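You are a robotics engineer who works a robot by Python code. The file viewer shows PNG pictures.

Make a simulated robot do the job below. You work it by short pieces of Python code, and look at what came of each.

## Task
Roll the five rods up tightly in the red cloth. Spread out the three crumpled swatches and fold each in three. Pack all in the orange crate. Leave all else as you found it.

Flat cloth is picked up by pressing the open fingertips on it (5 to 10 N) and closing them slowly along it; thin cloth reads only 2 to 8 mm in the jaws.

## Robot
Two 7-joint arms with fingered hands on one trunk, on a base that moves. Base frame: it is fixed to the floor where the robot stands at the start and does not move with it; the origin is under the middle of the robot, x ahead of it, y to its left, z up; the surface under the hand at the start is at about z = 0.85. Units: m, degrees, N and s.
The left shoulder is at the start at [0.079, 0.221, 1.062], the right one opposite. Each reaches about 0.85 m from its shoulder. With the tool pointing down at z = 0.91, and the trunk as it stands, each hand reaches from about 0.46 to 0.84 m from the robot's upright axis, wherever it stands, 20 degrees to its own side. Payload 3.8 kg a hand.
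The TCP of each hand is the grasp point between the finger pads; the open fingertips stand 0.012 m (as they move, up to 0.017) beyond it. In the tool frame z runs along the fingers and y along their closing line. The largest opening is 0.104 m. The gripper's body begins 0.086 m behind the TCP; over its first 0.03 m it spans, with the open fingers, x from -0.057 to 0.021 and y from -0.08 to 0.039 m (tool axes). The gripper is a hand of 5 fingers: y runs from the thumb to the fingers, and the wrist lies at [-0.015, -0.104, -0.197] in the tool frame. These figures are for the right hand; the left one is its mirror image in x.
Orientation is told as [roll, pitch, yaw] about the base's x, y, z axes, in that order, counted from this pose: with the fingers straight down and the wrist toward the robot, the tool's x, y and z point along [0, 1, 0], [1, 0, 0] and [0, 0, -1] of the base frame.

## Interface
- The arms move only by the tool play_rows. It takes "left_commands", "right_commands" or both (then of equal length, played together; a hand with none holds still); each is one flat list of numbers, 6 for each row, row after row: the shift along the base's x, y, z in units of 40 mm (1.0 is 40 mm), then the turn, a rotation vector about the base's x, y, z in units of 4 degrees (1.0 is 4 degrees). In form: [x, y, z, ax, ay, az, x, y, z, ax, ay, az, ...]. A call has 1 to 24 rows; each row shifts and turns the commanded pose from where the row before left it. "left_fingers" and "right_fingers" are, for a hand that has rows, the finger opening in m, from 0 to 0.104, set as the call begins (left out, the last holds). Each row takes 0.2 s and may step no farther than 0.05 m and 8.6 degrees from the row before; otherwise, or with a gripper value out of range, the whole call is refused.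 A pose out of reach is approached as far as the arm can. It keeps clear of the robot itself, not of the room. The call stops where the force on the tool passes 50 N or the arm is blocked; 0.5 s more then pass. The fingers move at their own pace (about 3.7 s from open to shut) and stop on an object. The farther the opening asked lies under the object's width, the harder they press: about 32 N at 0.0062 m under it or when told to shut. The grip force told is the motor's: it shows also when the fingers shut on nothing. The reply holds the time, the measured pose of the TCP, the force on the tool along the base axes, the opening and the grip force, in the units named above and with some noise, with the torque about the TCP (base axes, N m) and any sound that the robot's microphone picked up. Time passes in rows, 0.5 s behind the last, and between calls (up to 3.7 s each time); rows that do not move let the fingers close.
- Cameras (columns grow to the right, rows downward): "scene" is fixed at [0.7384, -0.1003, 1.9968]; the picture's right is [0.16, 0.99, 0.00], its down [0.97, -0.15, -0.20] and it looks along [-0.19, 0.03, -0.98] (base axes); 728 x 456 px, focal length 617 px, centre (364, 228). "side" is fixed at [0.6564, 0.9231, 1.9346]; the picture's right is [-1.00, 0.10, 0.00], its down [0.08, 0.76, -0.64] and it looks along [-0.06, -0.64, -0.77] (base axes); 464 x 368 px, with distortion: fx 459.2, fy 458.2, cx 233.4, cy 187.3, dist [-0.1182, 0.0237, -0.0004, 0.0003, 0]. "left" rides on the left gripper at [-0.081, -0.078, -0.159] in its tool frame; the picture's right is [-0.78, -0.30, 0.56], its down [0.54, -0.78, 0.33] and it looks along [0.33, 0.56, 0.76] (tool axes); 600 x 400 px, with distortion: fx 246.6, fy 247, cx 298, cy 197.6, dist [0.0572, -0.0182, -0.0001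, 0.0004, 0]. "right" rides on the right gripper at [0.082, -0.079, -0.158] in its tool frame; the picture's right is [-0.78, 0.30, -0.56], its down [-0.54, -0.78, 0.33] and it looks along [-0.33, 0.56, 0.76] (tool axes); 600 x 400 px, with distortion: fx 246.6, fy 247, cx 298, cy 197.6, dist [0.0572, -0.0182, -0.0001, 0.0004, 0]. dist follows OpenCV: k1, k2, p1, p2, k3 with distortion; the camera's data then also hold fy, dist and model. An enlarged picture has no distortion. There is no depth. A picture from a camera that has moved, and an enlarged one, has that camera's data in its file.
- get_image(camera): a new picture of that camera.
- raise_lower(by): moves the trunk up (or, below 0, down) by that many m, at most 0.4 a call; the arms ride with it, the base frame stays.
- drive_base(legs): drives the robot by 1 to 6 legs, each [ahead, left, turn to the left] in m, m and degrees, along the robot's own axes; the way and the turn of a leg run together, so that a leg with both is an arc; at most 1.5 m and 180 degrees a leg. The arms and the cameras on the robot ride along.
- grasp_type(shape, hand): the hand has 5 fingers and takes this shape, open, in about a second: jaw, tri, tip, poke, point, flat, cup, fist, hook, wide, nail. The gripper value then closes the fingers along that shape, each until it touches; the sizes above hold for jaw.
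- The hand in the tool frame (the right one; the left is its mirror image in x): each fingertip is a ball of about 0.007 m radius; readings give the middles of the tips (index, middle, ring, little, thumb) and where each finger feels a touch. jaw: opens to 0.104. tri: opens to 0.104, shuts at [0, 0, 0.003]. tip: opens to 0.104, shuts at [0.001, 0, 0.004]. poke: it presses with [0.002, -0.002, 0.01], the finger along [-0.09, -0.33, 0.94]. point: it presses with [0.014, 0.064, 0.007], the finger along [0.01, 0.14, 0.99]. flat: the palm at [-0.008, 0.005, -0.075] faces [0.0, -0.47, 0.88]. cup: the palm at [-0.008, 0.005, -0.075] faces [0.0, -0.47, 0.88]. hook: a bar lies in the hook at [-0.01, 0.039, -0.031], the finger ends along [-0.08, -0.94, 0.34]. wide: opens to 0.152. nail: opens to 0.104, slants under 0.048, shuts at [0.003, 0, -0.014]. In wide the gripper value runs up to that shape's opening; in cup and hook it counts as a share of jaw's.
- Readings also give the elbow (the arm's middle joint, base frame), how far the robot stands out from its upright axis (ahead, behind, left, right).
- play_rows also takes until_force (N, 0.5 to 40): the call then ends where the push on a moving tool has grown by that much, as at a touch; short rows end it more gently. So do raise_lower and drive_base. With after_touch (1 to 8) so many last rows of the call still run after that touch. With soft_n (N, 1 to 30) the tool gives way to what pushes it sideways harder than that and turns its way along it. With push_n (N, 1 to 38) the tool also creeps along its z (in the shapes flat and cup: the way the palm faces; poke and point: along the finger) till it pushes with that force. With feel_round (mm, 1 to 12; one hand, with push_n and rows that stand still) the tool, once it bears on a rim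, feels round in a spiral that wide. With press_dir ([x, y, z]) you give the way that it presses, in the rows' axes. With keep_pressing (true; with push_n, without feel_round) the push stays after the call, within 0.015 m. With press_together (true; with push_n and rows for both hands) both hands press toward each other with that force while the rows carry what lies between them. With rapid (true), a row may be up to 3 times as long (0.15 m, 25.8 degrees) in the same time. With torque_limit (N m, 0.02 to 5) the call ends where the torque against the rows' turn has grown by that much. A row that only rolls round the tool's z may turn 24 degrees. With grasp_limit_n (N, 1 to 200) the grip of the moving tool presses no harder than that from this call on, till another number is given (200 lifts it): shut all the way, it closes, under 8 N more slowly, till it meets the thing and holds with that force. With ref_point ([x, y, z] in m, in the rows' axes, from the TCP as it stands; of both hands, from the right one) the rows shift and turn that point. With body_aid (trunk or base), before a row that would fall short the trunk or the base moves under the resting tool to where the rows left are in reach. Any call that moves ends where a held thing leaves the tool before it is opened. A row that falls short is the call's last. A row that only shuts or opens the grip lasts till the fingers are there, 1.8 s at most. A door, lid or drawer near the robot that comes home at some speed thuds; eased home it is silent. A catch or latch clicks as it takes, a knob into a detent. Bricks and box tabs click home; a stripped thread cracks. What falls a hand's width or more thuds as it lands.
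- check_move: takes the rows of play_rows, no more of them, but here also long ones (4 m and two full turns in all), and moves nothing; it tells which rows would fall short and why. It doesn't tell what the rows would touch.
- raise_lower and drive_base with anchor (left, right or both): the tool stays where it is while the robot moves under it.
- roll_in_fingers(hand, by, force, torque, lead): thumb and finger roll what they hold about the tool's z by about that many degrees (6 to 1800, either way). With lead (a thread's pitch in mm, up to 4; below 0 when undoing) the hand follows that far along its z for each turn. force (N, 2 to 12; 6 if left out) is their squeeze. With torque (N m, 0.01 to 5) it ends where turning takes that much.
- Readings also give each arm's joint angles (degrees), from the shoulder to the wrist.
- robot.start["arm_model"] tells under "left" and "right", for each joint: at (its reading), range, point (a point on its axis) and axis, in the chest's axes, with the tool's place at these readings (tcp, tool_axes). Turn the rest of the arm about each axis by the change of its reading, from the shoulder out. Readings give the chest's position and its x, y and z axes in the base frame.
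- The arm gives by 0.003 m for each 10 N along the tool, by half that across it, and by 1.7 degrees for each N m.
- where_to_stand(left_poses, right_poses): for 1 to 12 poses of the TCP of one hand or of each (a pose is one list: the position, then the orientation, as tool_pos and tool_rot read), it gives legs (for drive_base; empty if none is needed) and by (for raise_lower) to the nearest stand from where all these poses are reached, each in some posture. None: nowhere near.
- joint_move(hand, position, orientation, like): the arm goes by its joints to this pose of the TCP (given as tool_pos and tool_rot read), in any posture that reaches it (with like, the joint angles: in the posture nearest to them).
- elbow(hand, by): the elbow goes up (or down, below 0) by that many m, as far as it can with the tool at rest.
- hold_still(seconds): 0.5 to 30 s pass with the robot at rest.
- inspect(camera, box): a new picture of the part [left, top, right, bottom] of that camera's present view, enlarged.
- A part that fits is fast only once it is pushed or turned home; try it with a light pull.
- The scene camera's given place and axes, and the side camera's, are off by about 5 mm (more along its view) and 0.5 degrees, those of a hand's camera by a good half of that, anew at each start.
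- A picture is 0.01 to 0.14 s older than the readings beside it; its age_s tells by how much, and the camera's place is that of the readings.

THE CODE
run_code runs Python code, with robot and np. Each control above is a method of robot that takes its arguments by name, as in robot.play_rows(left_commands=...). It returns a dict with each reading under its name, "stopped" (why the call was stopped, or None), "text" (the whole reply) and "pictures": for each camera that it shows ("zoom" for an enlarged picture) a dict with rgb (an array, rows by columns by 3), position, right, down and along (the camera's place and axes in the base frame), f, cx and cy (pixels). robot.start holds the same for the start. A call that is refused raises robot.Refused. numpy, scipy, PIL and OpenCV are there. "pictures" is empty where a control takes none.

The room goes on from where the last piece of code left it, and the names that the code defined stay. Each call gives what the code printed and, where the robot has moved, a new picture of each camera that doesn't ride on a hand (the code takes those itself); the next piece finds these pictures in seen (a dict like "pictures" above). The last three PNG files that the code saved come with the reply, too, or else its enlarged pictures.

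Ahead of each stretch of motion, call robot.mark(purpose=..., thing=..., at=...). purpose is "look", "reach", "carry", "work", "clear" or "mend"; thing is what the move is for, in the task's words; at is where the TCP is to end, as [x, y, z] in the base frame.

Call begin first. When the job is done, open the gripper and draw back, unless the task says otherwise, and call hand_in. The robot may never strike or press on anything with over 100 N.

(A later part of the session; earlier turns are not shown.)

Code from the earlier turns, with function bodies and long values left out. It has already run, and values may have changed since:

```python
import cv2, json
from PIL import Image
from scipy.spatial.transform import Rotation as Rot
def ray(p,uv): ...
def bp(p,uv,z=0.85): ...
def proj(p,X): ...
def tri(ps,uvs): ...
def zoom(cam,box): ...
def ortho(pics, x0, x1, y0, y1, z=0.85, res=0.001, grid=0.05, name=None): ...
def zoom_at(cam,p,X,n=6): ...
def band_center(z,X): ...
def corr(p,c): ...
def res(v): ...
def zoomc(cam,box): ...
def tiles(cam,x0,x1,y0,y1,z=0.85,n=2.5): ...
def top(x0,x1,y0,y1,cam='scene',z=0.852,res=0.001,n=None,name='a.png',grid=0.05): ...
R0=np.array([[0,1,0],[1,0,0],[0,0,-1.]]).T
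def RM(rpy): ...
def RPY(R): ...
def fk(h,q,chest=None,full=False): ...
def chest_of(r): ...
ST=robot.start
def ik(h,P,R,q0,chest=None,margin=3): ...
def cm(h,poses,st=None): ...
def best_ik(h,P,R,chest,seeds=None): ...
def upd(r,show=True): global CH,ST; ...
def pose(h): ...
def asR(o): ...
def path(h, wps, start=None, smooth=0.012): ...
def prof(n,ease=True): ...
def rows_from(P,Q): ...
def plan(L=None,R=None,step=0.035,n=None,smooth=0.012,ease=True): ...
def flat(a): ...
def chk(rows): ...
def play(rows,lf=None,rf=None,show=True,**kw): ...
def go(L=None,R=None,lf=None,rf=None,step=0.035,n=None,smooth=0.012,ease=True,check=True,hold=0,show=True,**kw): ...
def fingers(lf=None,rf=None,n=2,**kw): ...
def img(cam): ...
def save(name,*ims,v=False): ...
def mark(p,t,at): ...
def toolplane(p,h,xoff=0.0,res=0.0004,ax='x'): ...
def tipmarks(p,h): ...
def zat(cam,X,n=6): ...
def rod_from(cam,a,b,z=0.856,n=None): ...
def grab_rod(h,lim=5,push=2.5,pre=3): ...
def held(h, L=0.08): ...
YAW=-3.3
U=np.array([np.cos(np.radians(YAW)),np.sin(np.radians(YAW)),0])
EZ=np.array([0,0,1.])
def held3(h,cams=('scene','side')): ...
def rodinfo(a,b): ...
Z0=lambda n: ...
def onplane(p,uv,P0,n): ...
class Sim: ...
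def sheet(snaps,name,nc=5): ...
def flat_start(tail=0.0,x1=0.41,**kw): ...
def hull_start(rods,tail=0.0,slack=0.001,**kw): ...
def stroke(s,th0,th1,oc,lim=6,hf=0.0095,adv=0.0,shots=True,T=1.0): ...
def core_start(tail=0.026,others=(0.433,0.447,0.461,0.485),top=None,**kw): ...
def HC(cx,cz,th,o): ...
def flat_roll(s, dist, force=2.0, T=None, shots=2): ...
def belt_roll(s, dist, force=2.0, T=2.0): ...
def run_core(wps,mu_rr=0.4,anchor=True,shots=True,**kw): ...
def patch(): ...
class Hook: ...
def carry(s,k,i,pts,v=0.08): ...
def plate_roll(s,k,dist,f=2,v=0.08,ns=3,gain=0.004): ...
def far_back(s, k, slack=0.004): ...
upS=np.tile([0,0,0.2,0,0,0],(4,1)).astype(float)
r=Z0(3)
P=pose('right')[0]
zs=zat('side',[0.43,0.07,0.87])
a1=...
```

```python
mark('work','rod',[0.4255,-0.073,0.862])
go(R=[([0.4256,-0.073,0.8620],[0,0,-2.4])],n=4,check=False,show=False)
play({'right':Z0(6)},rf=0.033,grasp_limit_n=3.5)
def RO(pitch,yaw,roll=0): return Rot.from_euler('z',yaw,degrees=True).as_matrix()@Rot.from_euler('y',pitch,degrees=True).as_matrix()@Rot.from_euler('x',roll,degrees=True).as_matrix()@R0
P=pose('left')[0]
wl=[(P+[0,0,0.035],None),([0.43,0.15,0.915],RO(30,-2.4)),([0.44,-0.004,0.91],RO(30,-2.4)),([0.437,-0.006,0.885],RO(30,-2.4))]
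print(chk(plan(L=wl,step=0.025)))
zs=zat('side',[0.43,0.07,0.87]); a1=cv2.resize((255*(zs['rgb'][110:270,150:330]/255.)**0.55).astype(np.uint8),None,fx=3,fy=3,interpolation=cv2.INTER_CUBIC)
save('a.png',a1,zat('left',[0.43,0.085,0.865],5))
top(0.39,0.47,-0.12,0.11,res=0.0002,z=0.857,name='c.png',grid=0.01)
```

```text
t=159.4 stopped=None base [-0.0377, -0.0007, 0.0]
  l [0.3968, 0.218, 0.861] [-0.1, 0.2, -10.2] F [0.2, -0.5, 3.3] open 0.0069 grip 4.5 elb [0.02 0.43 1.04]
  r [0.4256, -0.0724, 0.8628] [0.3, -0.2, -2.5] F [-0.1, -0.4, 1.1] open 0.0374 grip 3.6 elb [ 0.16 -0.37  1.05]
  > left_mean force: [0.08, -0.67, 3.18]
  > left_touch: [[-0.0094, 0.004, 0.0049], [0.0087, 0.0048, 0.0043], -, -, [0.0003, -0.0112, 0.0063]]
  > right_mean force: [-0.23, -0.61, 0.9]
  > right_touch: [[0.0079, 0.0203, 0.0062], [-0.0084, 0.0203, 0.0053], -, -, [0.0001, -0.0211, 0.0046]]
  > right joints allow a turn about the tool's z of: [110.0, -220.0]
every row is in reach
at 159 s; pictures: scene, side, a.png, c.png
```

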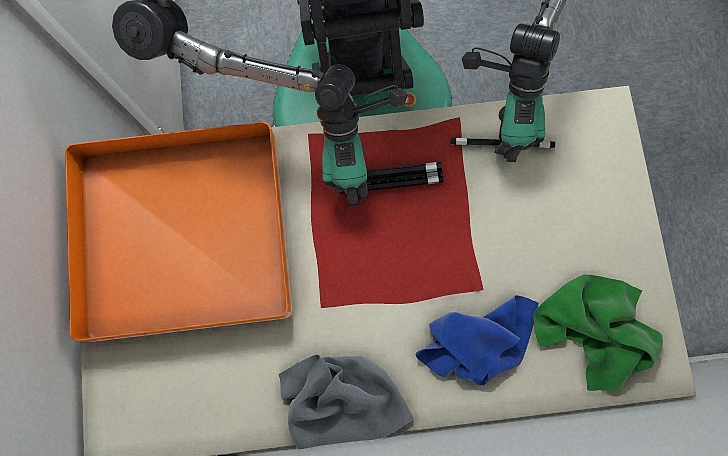

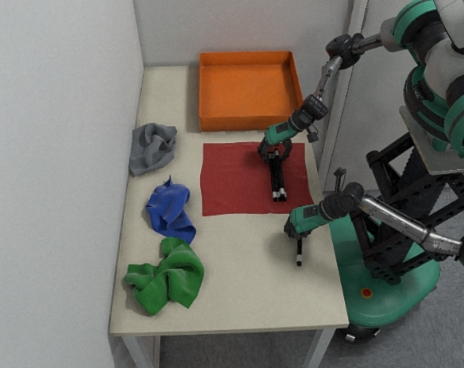

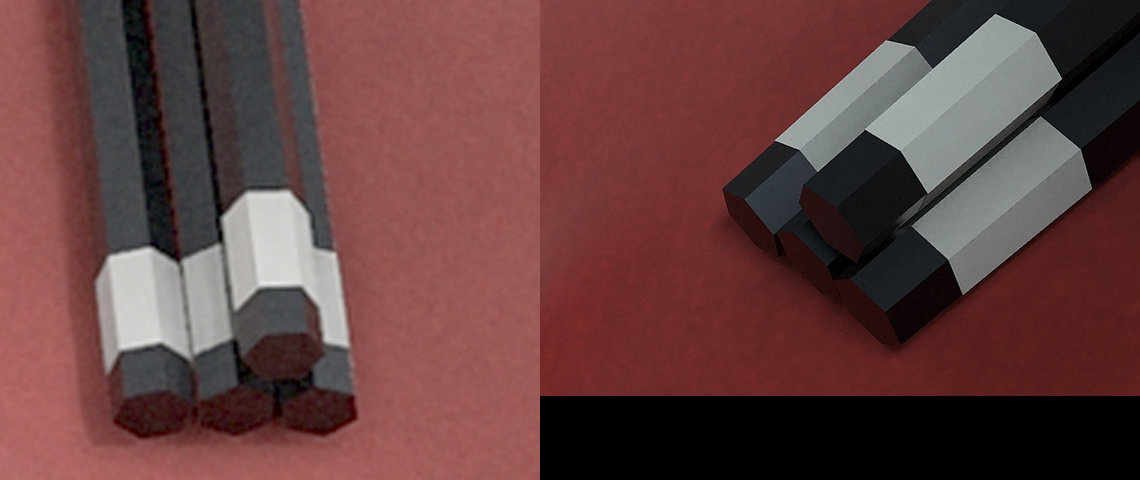

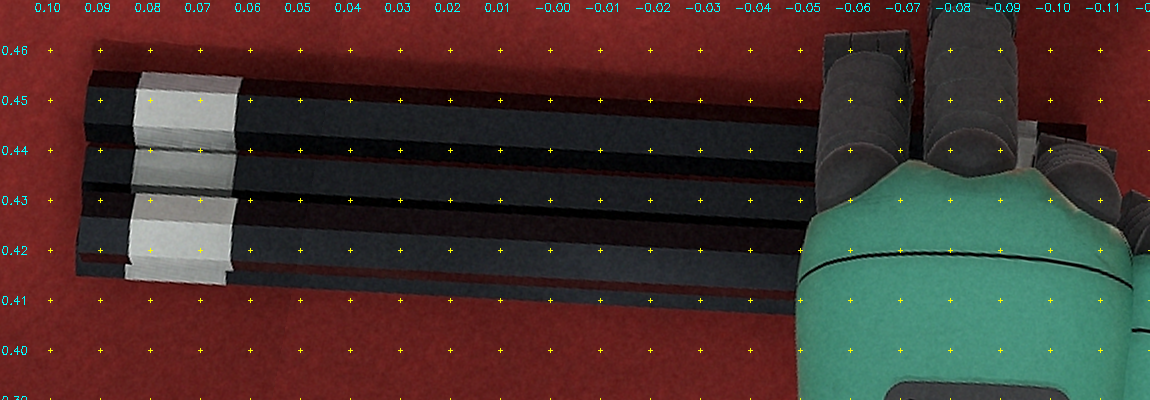

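```python
mark('carry','rod',[0.439,0.013,0.883])
P=pose('left')[0]
play({'left':upS},show=True)
if ST['left_opening']>0.004 and not ST['stopped']:
    go(L=[([0.435,0.16,0.903],RO(28,-3.0)),([0.4395,0.014,0.899],RO(28,-3.0))],step=0.025,smooth=0.015)
    zs=zat('side',[0.43,0.09,0.87]); a1=cv2.resize((255*(zs['rgb'][90:270,130:330]/255.)**0.55).astype(np.uint8),None,fx=3,fy=3,interpolation=cv2.INTER_CUBIC)
    save('a.png',a1,img('left'),img('right'))
    top(0.39,0.48,-0.12,0.13,res=0.0002,z=0.8955,name='c.png',grid=0.01)
```

```text
t=160.7 stopped=None base [-0.0377, -0.0007, 0.0]
  l [0.3967, 0.2183, 0.8878] [0.0, 0.2, -10.2] F [-0.2, 0.0, -0.5] open 0.0056 grip 4.9 elb [0.03 0.44 1.04]
  r [0.4257, -0.0724, 0.8625] [0.2, -0.1, -2.5] F [-0.4, -0.6, 0.9] open 0.0382 grip 3.3 elb [ 0.16 -0.37  1.05]
  > left_touch: [[-0.0092, 0.0036, 0.0048], [0.0091, 0.0044, 0.005], -, -, [0.0016, -0.0083, 0.0056]]
  > right_touch: [[0.0075, 0.0198, 0.0048], [-0.0088, 0.0198, 0.0054], -, -, [-0.0004, -0.0212, 0.005]]
  > left joints allow a turn about the tool's z of: [210.0, -100.0]
t=164.1 stopped=None base [-0.0377, -0.0007, 0.0]
  l [0.4401, 0.0141, 0.8989] [0.1, 27.6, -3.4] F [-0.1, -1.1, -0.9] open 0.0061 grip 4.9 elb [0.21 0.26 1.06]
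  r [0.4257, -0.0724, 0.8628] [0.2, -0.1, -2.5] F [-0.5, -0.4, 1.3] open 0.0374 grip 3.4 elb [ 0.16 -0.37  1.05]
  > left_touch: [[-0.0093, 0.0037, 0.0048], [0.0088, 0.0044, 0.0045], -, -, [0.0001, -0.0087, 0.0049]]
  > right_touch: [[0.0085, 0.0199, 0.005], [-0.0091, 0.0198, 0.0052], -, -, [-0.0006, -0.0209, 0.0054]]
  > left joints allow a turn about the tool's z of: [100.0, -80.0]
at 164 s; pictures: scene, side, a.png, c.png
```

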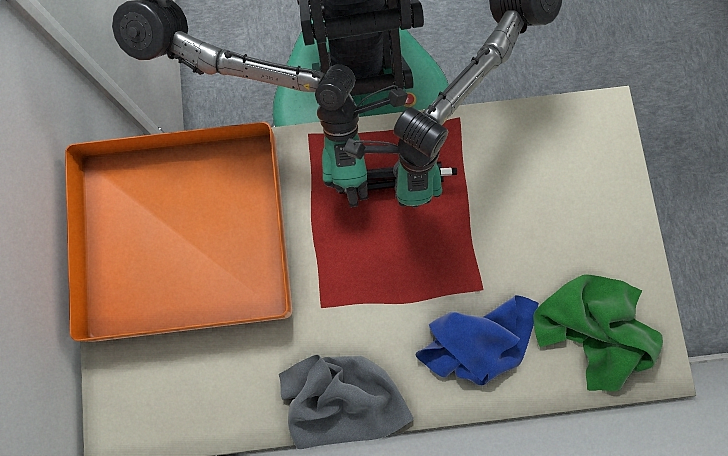

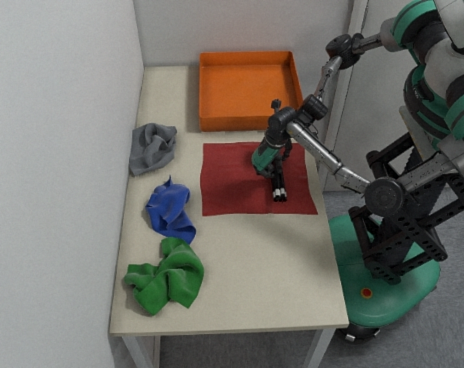

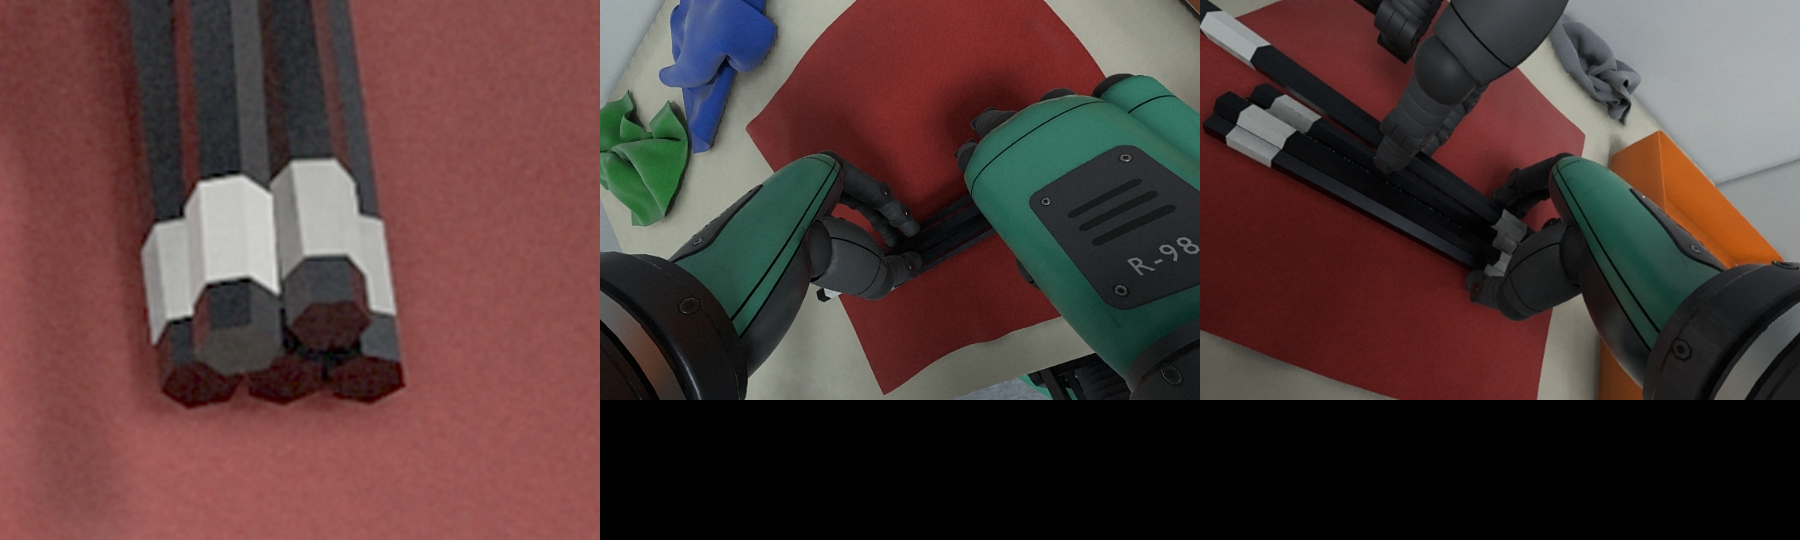

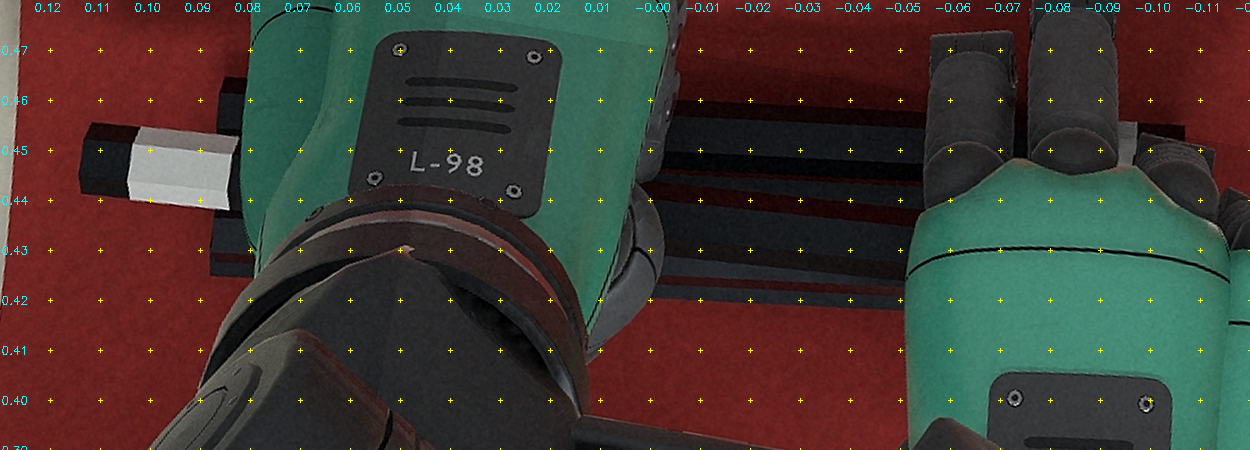

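```python
go(L=[([0.4408,0.012,0.888],RO(28,0.0))],n=3,check=False,show=False)
go(L=[([0.4408,0.012,0.8808],RO(28,0.0))],n=4,ease=False,until_force=0.8,check=False)
zs=zat('side',[0.43,0.09,0.87]); a1=cv2.resize((255*(zs['rgb'][90:270,130:330]/255.)**0.55).astype(np.uint8),None,fx=3,fy=3,interpolation=cv2.INTER_CUBIC)
zr=zat('right',[0.435,0.01,0.875],1.5); save('a.png',a1,(255*(zr['rgb']/255.)**0.55).astype(np.uint8))
raw=top(0.40,0.47,-0.08,0.13,res=0.0002,z=0.878,name='c.png',grid=0.01)
Image.fromarray((255*(np.array(Image.open('c.png'))/255.)**0.55).astype(np.uint8)).save('c.png')
```

```text
t=166.1 stopped=stopped in row 2 (left hand): the force on the tool changed by as much as was asked; the commanded pose now lies on the row's line, as far along as the tool got base [-0.0377, -0.0007, 0.0]
  l [0.4411, 0.0125, 0.8869] [0.2, 28.1, 0.2] F [-0.1, -1.0, -1.1] open 0.0061 grip 4.5 elb [0.21 0.26 1.06]
  r [0.4257, -0.0724, 0.8626] [0.2, -0.1, -2.5] F [-0.3, -0.7, 1.1] open 0.0379 grip 3.7 elb [ 0.16 -0.37  1.05]
  > left_touch: [[-0.0086, 0.0045, 0.0055], [0.0093, 0.0052, 0.0061], -, -, [0.0002, -0.0092, 0.0048]]
  > right_touch: [[0.0097, 0.0204, 0.0049], [-0.0085, 0.0204, 0.0045], -, -, [-0.0004, -0.0201, 0.0054]]
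  > left joints allow a turn about the tool's z of: [100.0, -70.0]
  > stopped in row 2 (left hand): the force on the tool changed by as much as was asked; the commanded pose now lies on the row's line, as far along as the tool got
at 166 s; pictures: scene, side, a.png, c.png
```

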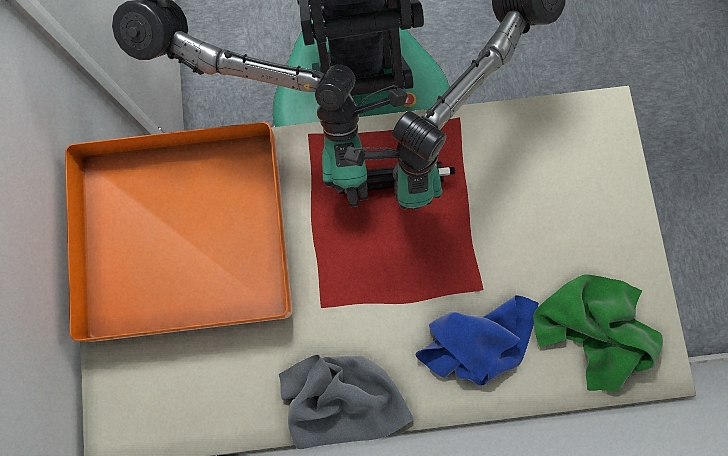

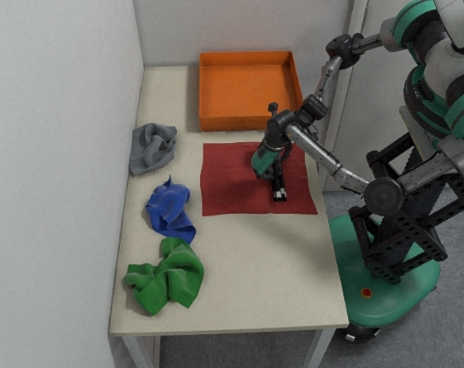

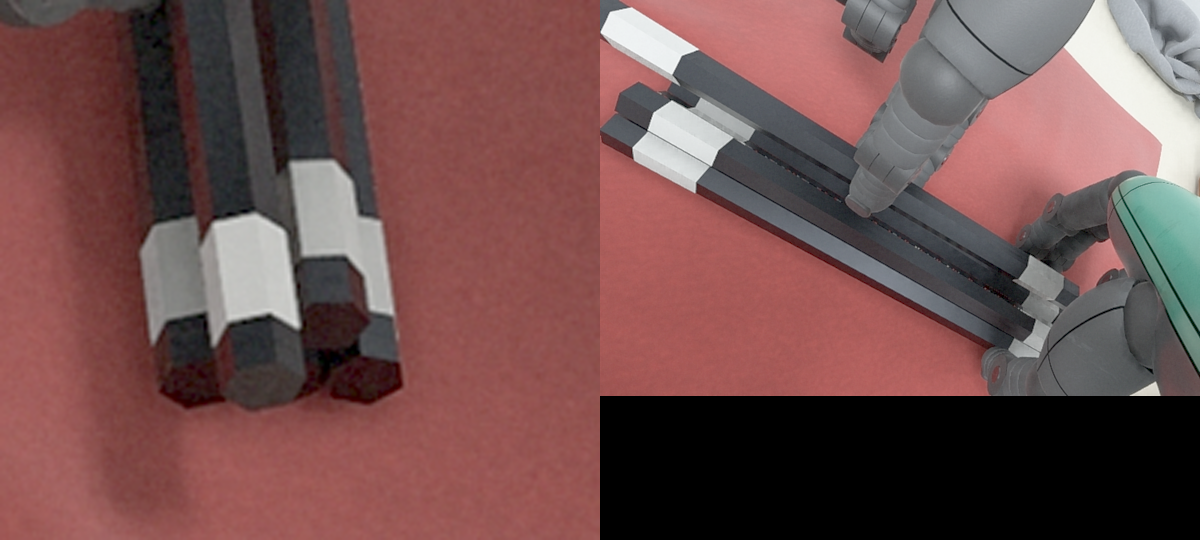

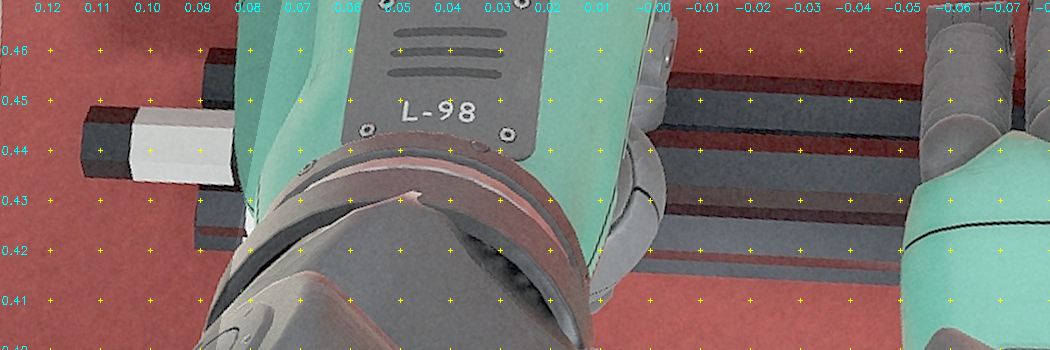

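```python
go(L=[([0.4412,0.0095,0.8825],RO(28,-0.6))],n=3,check=False)
mark('clear','rod',[0.42,0.13,0.94])
r=Z0(3); r[1,2]=r[2,2]=0.001/0.04
play({'left':r},lf=0.019,show=False)
P=pose('left')[0]
go(L=[(P+[0.008,0.004,0.03],None)],n=3,check=False)
zs=zat('side',[0.43,0.09,0.87]); a1=cv2.resize((255*(zs['rgb'][90:270,130:330]/255.)**0.55).astype(np.uint8),None,fx=3,fy=3,interpolation=cv2.INTER_CUBIC)
zr=zat('right',[0.435,0.01,0.875],1.5); save('a.png',a1,(255*(zr['rgb']/255.)**0.55).astype(np.uint8))
```

```text
t=167.0 stopped=None base [-0.0377, -0.0007, 0.0]
  l [0.4408, 0.0092, 0.8823] [-0.4, 28.2, -0.5] F [0.3, -1.1, -1.0] open 0.0061 grip 4.9 elb [0.21 0.26 1.06]
  r [0.4257, -0.0725, 0.8626] [0.2, -0.1, -2.5] F [-0.2, -0.4, 0.9] open 0.0379 grip 3.4 elb [ 0.16 -0.37  1.05]
  > left_touch: [[-0.0097, 0.0035, 0.0055], [0.0087, 0.0048, 0.0052], -, -, [-0.0002, -0.0086, 0.0048]]
  > right_touch: [[0.0092, 0.0202, 0.0048], [-0.0094, 0.0205, 0.0047], -, -, [-0.0002, -0.0209, 0.0051]]
  > left joints allow a turn about the tool's z of: [100.0, -70.0]
t=169.9 stopped=None base [-0.0377, -0.0007, 0.0]
  l [0.4491, 0.0133, 0.9146] [-0.3, 28.1, -1.0] F [0.0, -1.3, -0.5] open 0.0206 grip 0.0 elb [0.23 0.26 1.08]
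  r [0.4258, -0.0725, 0.8628] [0.2, -0.1, -2.5] F [-0.2, -0.6, 1.0] open 0.0375 grip 3.5 elb [ 0.16 -0.37  1.05]
  > right_touch: [[0.0091, 0.0211, 0.0051], [-0.0086, 0.0193, 0.0062], -, -, [-0.0012, -0.0206, 0.0048]]
  > left joints allow a turn about the tool's z of: [100.0, -70.0]
at 170 s; pictures: scene, side, a.png
```

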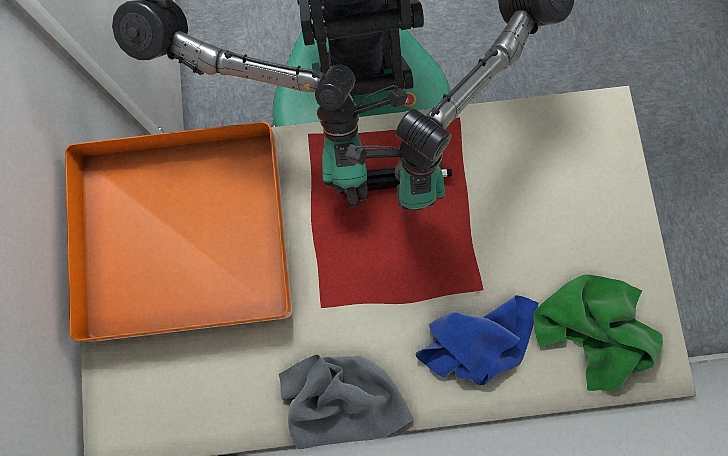

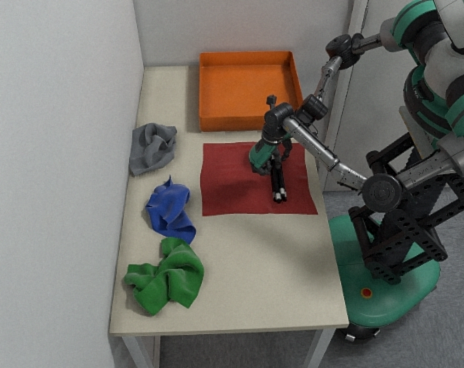

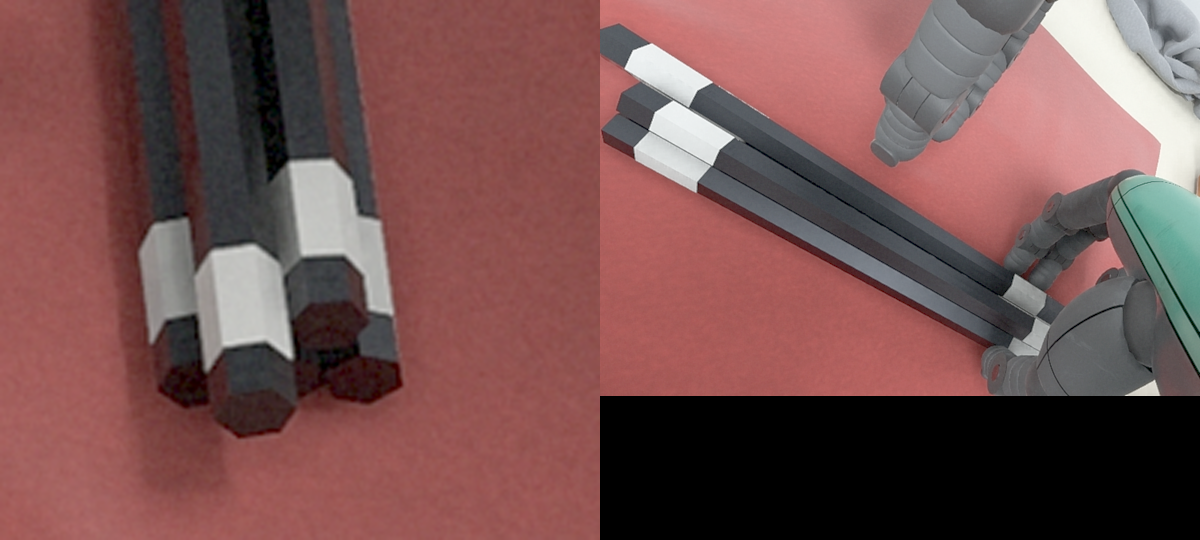

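```python
GL=np.array([0.3525,0.128,0.875]); GR=np.array([0.3385,-0.131,0.875])
mark('clear','rod',GR)
play({'right':Z0(4)},rf=0.05,show=False)
mark('reach','red cloth',GL)
P=pose('right')[0]
go(L=[([0.43,0.14,0.925],RO(22,YAW)),(GL+[0,0.005,0.035],RO(0,YAW)),(GL,RO(0,YAW))],R=[(P+[0,0,0.045],None),([0.39,-0.125,0.915],RO(0,YAW)),(GR+[0,0,0.03],RO(0,YAW)),(GR,RO(0,YAW))],step=0.025,smooth=0.008)
def bright(im,g=0.6): return (255*((im['rgb'] if isinstance(im,dict) else im)/255.)**g).astype(np.uint8)
save('a.png',bright(img('left')),bright(img('right')))
top(0.28,0.50,-0.2,0.2,res=0.0004,z=0.85,name='c.png',grid=0.02)
```

```text
t=174.9 stopped=None base [-0.0377, -0.0007, 0.0]
  l [0.3518, 0.1282, 0.8752] [-0.1, -0.1, -3.0] F [0.2, -0.1, 0.0] open 0.0206 grip 0.1 elb [0.08 0.43 1.06]
  r [0.3381, -0.1311, 0.8753] [0.0, 0.0, -3.3] F [0.1, -0.4, -0.2] open 0.0498 grip 0.0 elb [ 0.1  -0.44  1.08]
  > left joints allow a turn about the tool's z of: [240.0, -50.0]
  > right joints allow a turn about the tool's z of: [40.0, -250.0]
at 175 s; pictures: scene, side, a.png, c.png
```

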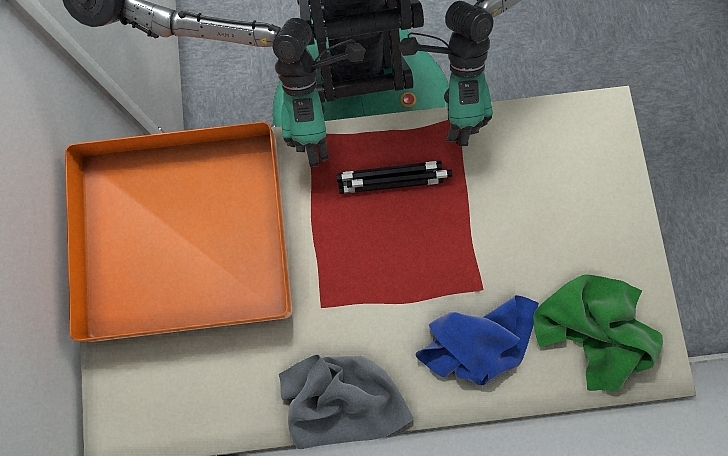

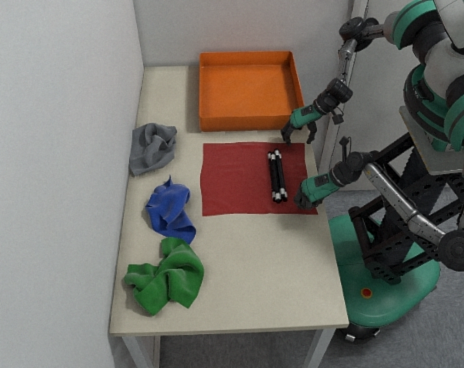

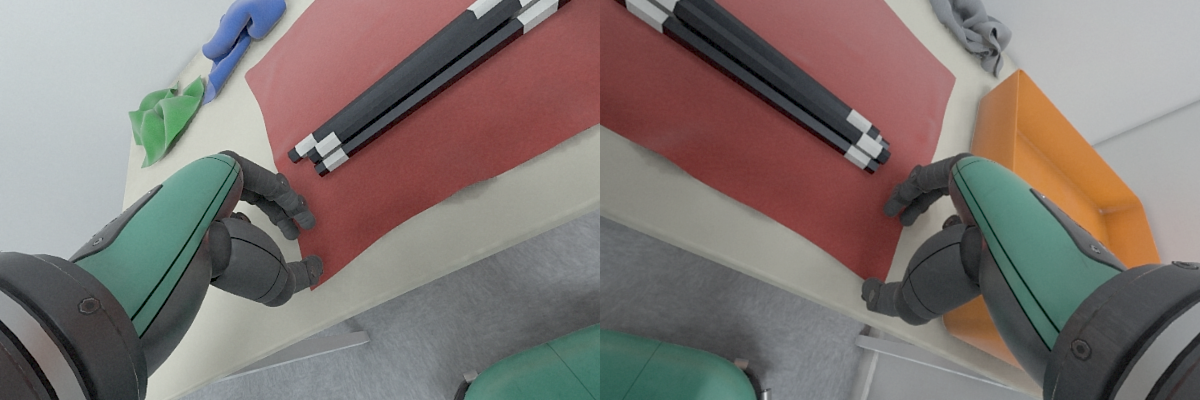

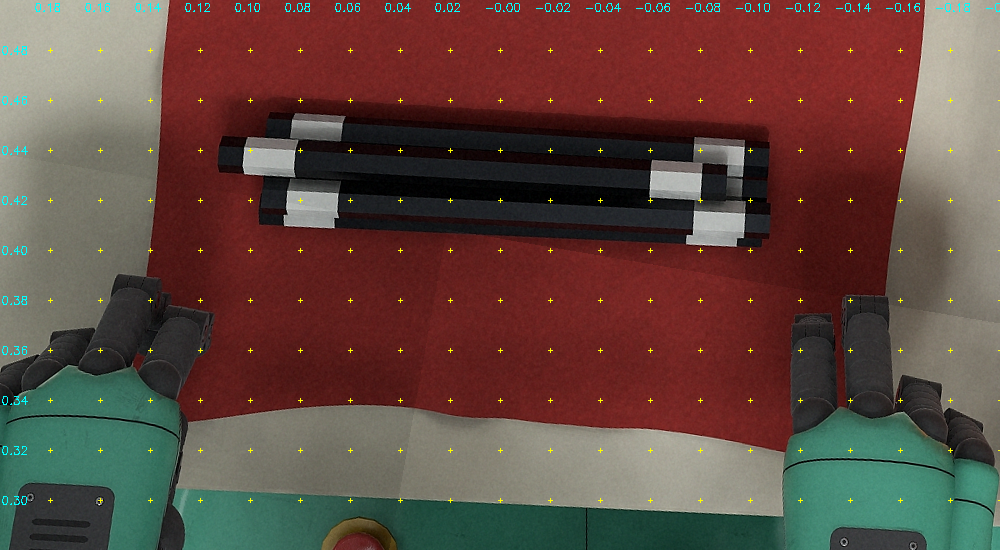

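```python
GL=np.array([0.3545,0.128,0.864]); GR=np.array([0.3425,-0.131,0.863])
go(L=[(GL,RO(0,YAW))],R=[(GR,RO(0,YAW))],lf=0.0205,rf=0.0205,n=6,check=False,show=False)
play({'left':Z0(5),'right':Z0(5)},push_n=5)
mark('work','red cloth',GL+U*0.009)
r=Z0(9); r[0:4,:3]=U*0.009/4/0.04
play({'left':r,'right':r},lf=0,rf=0,push_n=5,grasp_limit_n=7)
save('a.png',bright(zat('left',pose('left')[0],2)),bright(zat('right',pose('right')[0],2)))
save('b.png',bright(zat('side',[0.38,0.06,0.86],4)))
```

```text
t=177.9 stopped=None base [-0.0377, -0.0007, 0.0]
  l [0.3547, 0.1275, 0.8608] [-0.2, -0.1, -3.5] F [-0.2, 0.1, 6.0] open 0.0199 grip 0.1 elb [0.08 0.43 1.05]
  r [0.3428, -0.1309, 0.8605] [0.1, -0.1, -3.2] F [0.2, -0.5, 4.2] open 0.0217 grip 0.1 elb [ 0.1  -0.44  1.07]
  > left_mean force: [-0.19, 0.15, 3.7]
  > left_touch: [-, -, -, -, [-0.0036, -0.0203, 0.0116]]
  > right_mean force: [-0.05, -0.77, 3.49]
  > left joints allow a turn about the tool's z of: [230.0, -50.0]
  > right joints allow a turn about the tool's z of: [90.0, -240.0]
t=180.2 stopped=None base [-0.0377, -0.0008, 0.0]
  l [0.3635, 0.1269, 0.861] [-0.2, -0.2, -3.6] F [0.2, -0.7, 3.9] open 0.0 grip 6.9 elb [0.08 0.43 1.05]
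  r [0.3513, -0.1313, 0.8617] [0.1, -0.1, -3.3] F [-0.6, 0.2, 4.1] open 0.0 grip 6.9 elb [ 0.1  -0.44  1.07]
  > left_mean force: [-0.39, -0.35, 4.53]
  > right_mean force: [-0.55, 0.05, 5.03]
  > left joints allow a turn about the tool's z of: [230.0, -80.0]
  > right joints allow a turn about the tool's z of: [50.0, -240.0]
at 180 s; pictures: scene, side, a.png, b.png
```

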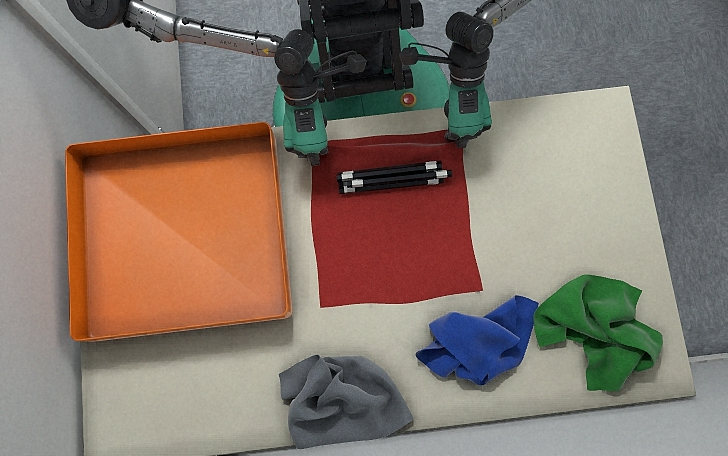

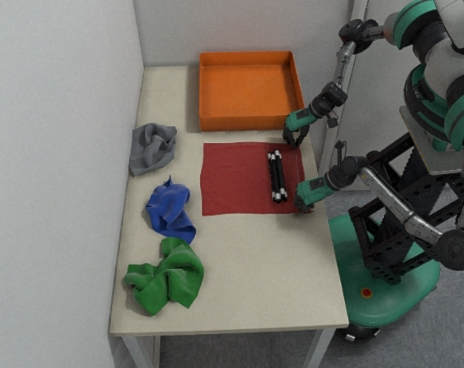

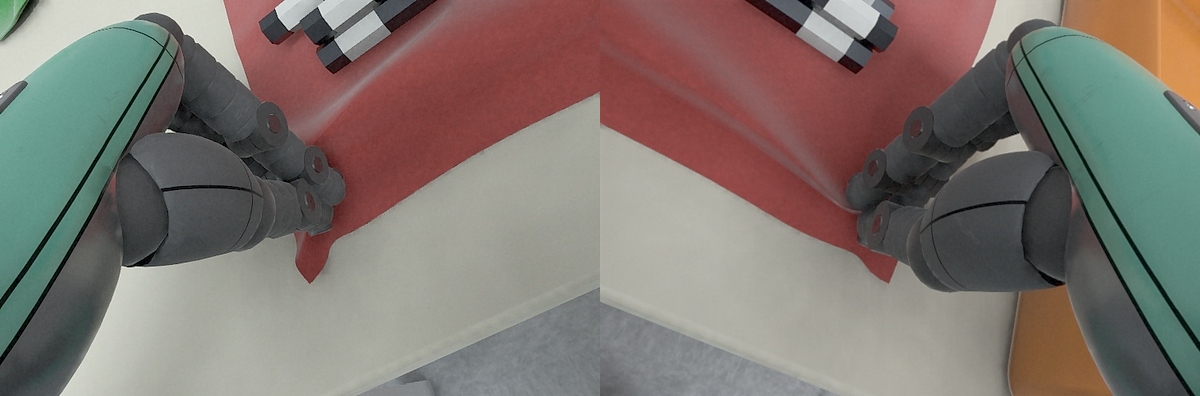

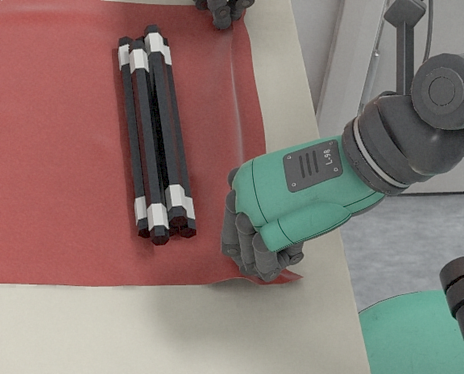

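```python
mark('work','red cloth',[0.44,0.125,0.89])
PL,PR=pose('left')[0],pose('right')[0]
go(L=[(PL+[0.004,0,0.02],None)],R=[(PR+[0.004,0,0.02],None)],n=4,check=False)
save('a.png',bright(zat('left',pose('left')[0],2.5)),bright(zat('right',pose('right')[0],2.5)))
save('b.png',bright(zat('side',[0.38,0.06,0.86],4)),bright(zat('side',[0.36,-0.12,0.86],6)))
```

```text
t=181.6 stopped=None base [-0.0377, -0.0007, 0.0]
  l [0.3675, 0.1273, 0.8781] [-0.1, 0.0, -3.5] F [-0.2, -0.4, -0.4] open 0.0 grip 3.5 elb [0.09 0.43 1.06]
  r [0.3554, -0.1309, 0.8797] [0.0, 0.0, -3.3] F [0.0, -1.0, -0.3] open 0.0 grip 6.8 elb [ 0.11 -0.44  1.08]
  > left joints allow a turn about the tool's z of: [230.0, -50.0]
  > right joints allow a turn about the tool's z of: [40.0, -240.0]
at 185 s; pictures: scene, side, a.png, b.png
```

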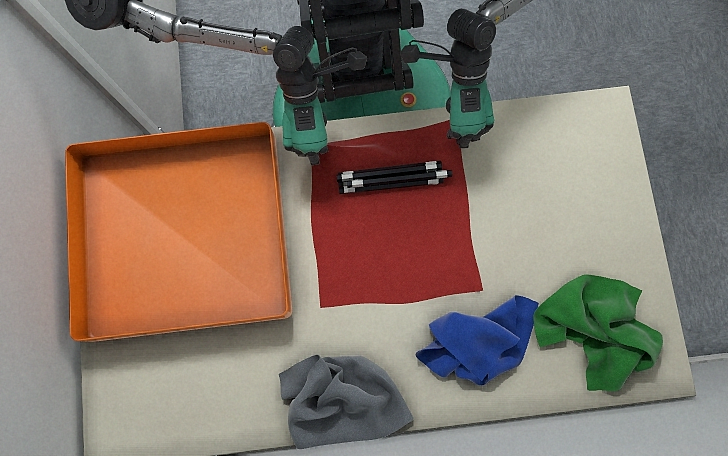

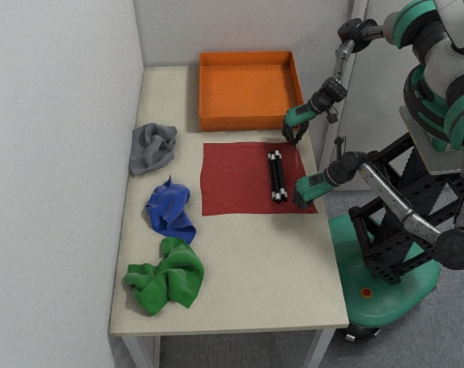

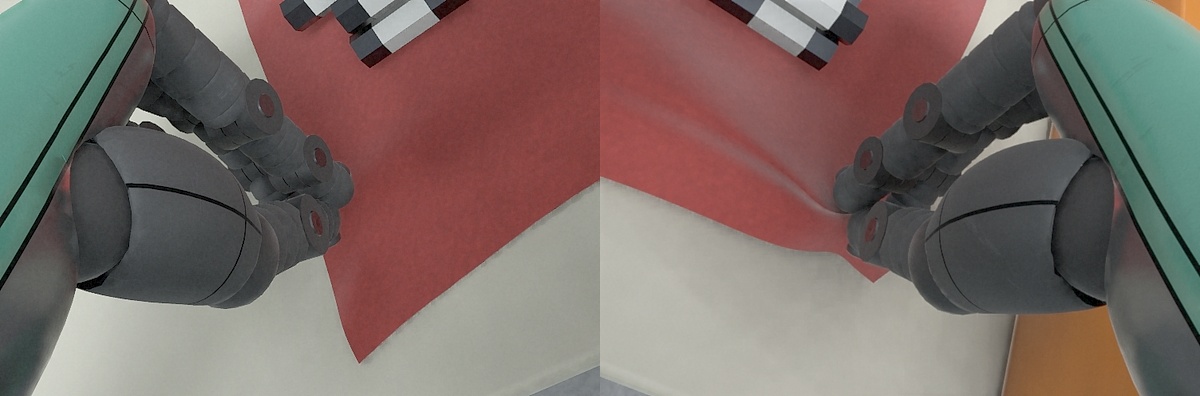

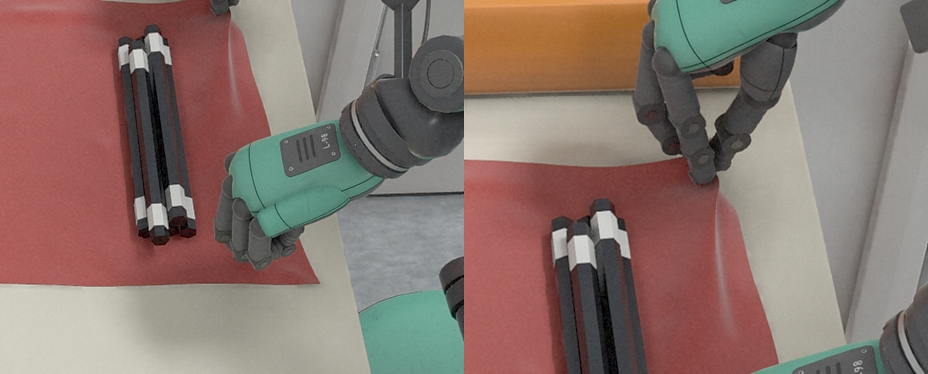

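```python
mark('mend','red cloth',[0.367,0.126,0.861])
GL=np.array([0.3585,0.126,0.8635])
go(L=[(GL+[0,0,0.008],RO(2.5,YAW)),(GL,RO(2.5,YAW))],lf=0.023,n=6,check=False,show=False)
play({'left':Z0(6)},push_n=7)
save('b.png',bright(zat('left',pose('left')[0],3)))
print(ST['left_torque'])
```

```text
t=188.0 stopped=None base [-0.0377, -0.0007, 0.0]
  l [0.3585, 0.1262, 0.8607] [0.0, 2.3, -3.0] F [0.2, -0.1, 6.8] open 0.0221 grip 0.2 elb [0.09 0.42 1.05]
  r [0.355, -0.131, 0.8796] [0.0, -0.1, -3.3] F [-0.3, -0.8, -0.5] open 0.0 grip 7.4 elb [ 0.11 -0.44  1.08]
  > left_mean force: [0.35, 0.15, 5.48]
  > right_mean force: [-0.19, -0.94, -0.38]
  > left joints allow a turn about the tool's z of: [230.0, -50.0]
[0.06, -0.08, 0.02]
at 188 s; pictures: scene, side, b.png
```

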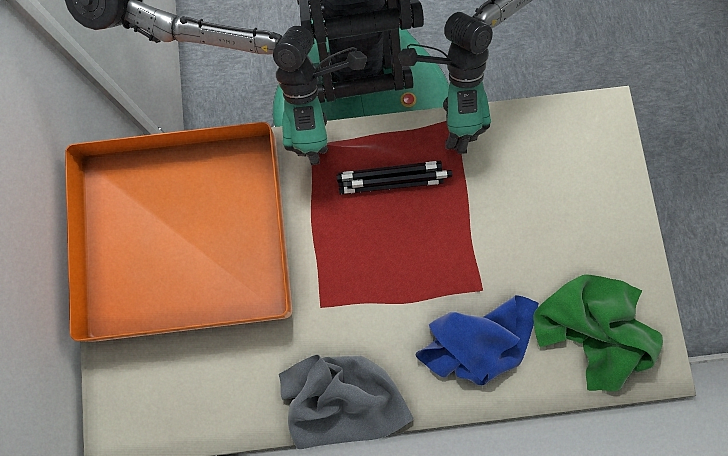

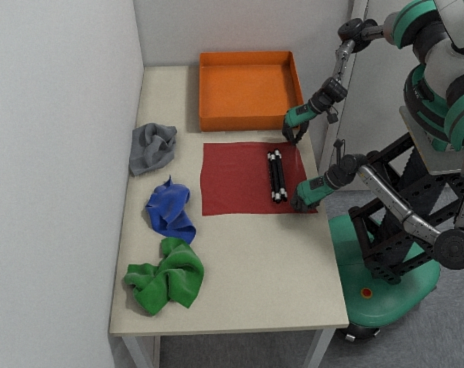

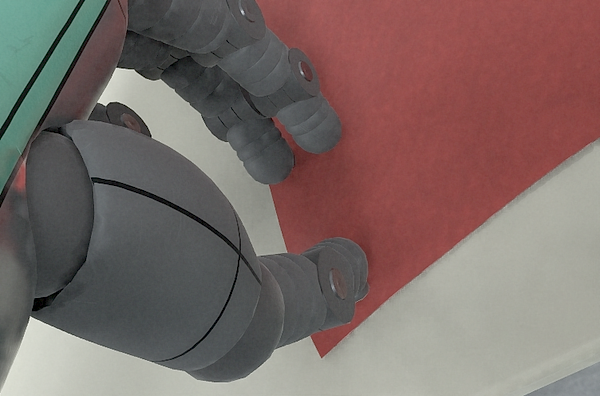

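```python
r=Z0(9); r[0:5,:3]=U*0.008/5/0.04
play({'left':r},lf=0,push_n=7,grasp_limit_n=8)
a0=bright(zat('left',pose('left')[0],2.5))
PL=pose('left')[0]
go(L=[(np.r_[PL[0]+0.003,PL[1],0.880],RO(0,YAW))],n=4,check=False)
save('a.png',a0,bright(zat('left',pose('left')[0],2.5)),bright(zat('side',[0.38,0.06,0.86],4)))
```

```text
t=190.3 stopped=None base [-0.0377, -0.0007, 0.0]
  l [0.3667, 0.1257, 0.861] [0.1, 2.5, -3.1] F [-0.2, -0.2, 6.5] open 0.0 grip 8.4 elb [0.09 0.42 1.05]
  r [0.355, -0.1309, 0.8797] [0.0, -0.1, -3.3] F [-0.2, -0.6, -0.3] open 0.0 grip 7.2 elb [ 0.11 -0.44  1.08]
  > left_mean force: [-0.11, -0.38, 6.91]
  > right_mean force: [-0.17, -0.68, -0.4]
  > left joints allow a turn about the tool's z of: [230.0, -50.0]
t=191.5 stopped=None base [-0.0377, -0.0008, 0.0]
  l [0.369, 0.126, 0.8759] [0.2, 0.0, -3.6] F [0.1, -0.5, -0.3] open 0.0 grip 7.8 elb [0.09 0.42 1.05]
  r [0.3556, -0.131, 0.8795] [0.0, 0.0, -3.3] F [-0.2, -0.6, -0.5] open 0.0 grip 7.1 elb [ 0.11 -0.44  1.08]
  > left joints allow a turn about the tool's z of: [230.0, -50.0]
at 191 s; pictures: scene, side, a.png
```

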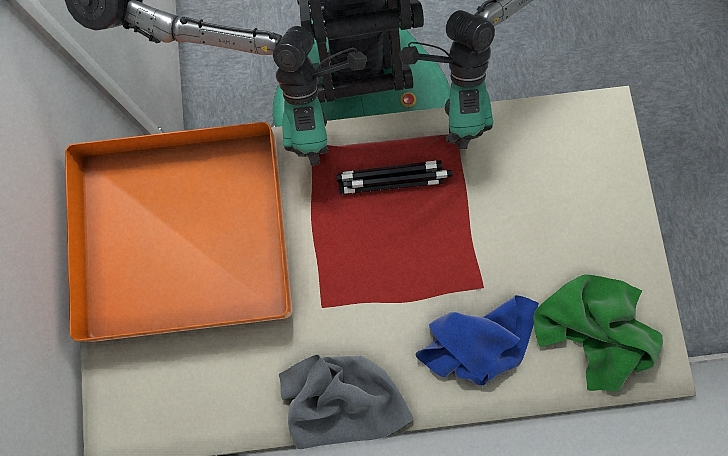

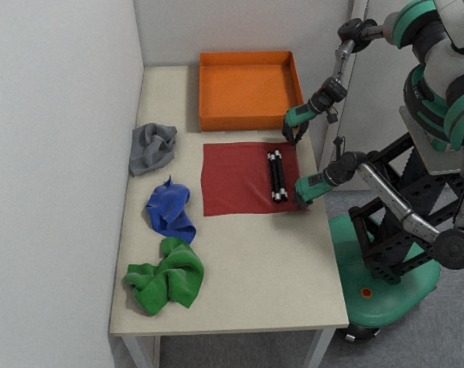

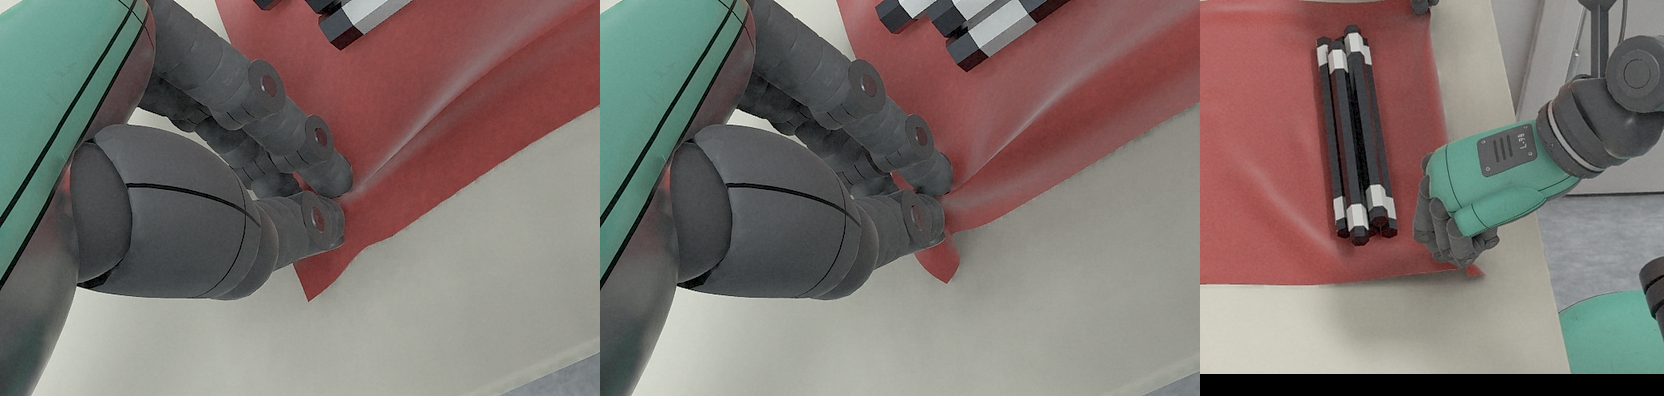

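```python
def flap_wps(h,Cx,y,Cz,L):
    w=[]
    for a,th in ((45,2),(60,5),(75,8),(90,12),(105,16),(120,20),(135,24),(143,26)):
        t=np.radians(a); r=0.008
        if a<=120: g=r*np.array([-np.sin(t),-np.cos(t)])+(L-r*t)*np.array([-np.cos(t),np.sin(t)])
        else: g=np.array([0.007,0.0121])+r*np.array([-np.sin(t),-np.cos(t)])+(L-r*t-0.014)*np.array([-np.cos(t),np.sin(t)])
        R=RO(th,YAW); w.append((np.array([Cx,y,Cz])+U*g[0]+EZ*g[1]-R@[0,0,0.004],R))
    return w
wl=flap_wps('left',0.4205,0.1245,0.8575,0.056); wr=flap_wps('right',0.4085,-0.1345,0.8565,0.057)
print(wl[-1][0],wr[-1][0])
mark('work','red cloth',wl[-1][0])
go(L=wl,R=wr,n=14,smooth=0.004)
save('a.png',bright(zat('left',pose('left')[0]+[0,-0.04,0],1.3)),bright(zat('right',pose('right')[0]+[0,0.04,0],1.3)),bright(zat('side',[0.42,0.04,0.86],4)))
```

```text
[0.442  0.1233 0.8928] [ 0.4308 -0.1358  0.8924]
t=194.7 stopped=None base [-0.0377, -0.0008, 0.0]
  l [0.4417, 0.1234, 0.8924] [0.3, 25.8, -3.2] F [0.0, -1.4, -0.6] open 0.0 grip 8.2 elb [0.18 0.35 1.06]
  r [0.431, -0.1368, 0.8918] [-0.1, 26.0, -3.6] F [1.1, 0.4, -1.2] open 0.0 grip 7.1 elb [ 0.18 -0.37  1.08]
  > left joints allow a turn about the tool's z of: [100.0, -100.0]
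  > right joints allow a turn about the tool's z of: [110.0, -120.0]
at 196 s; pictures: scene, side, a.png
```

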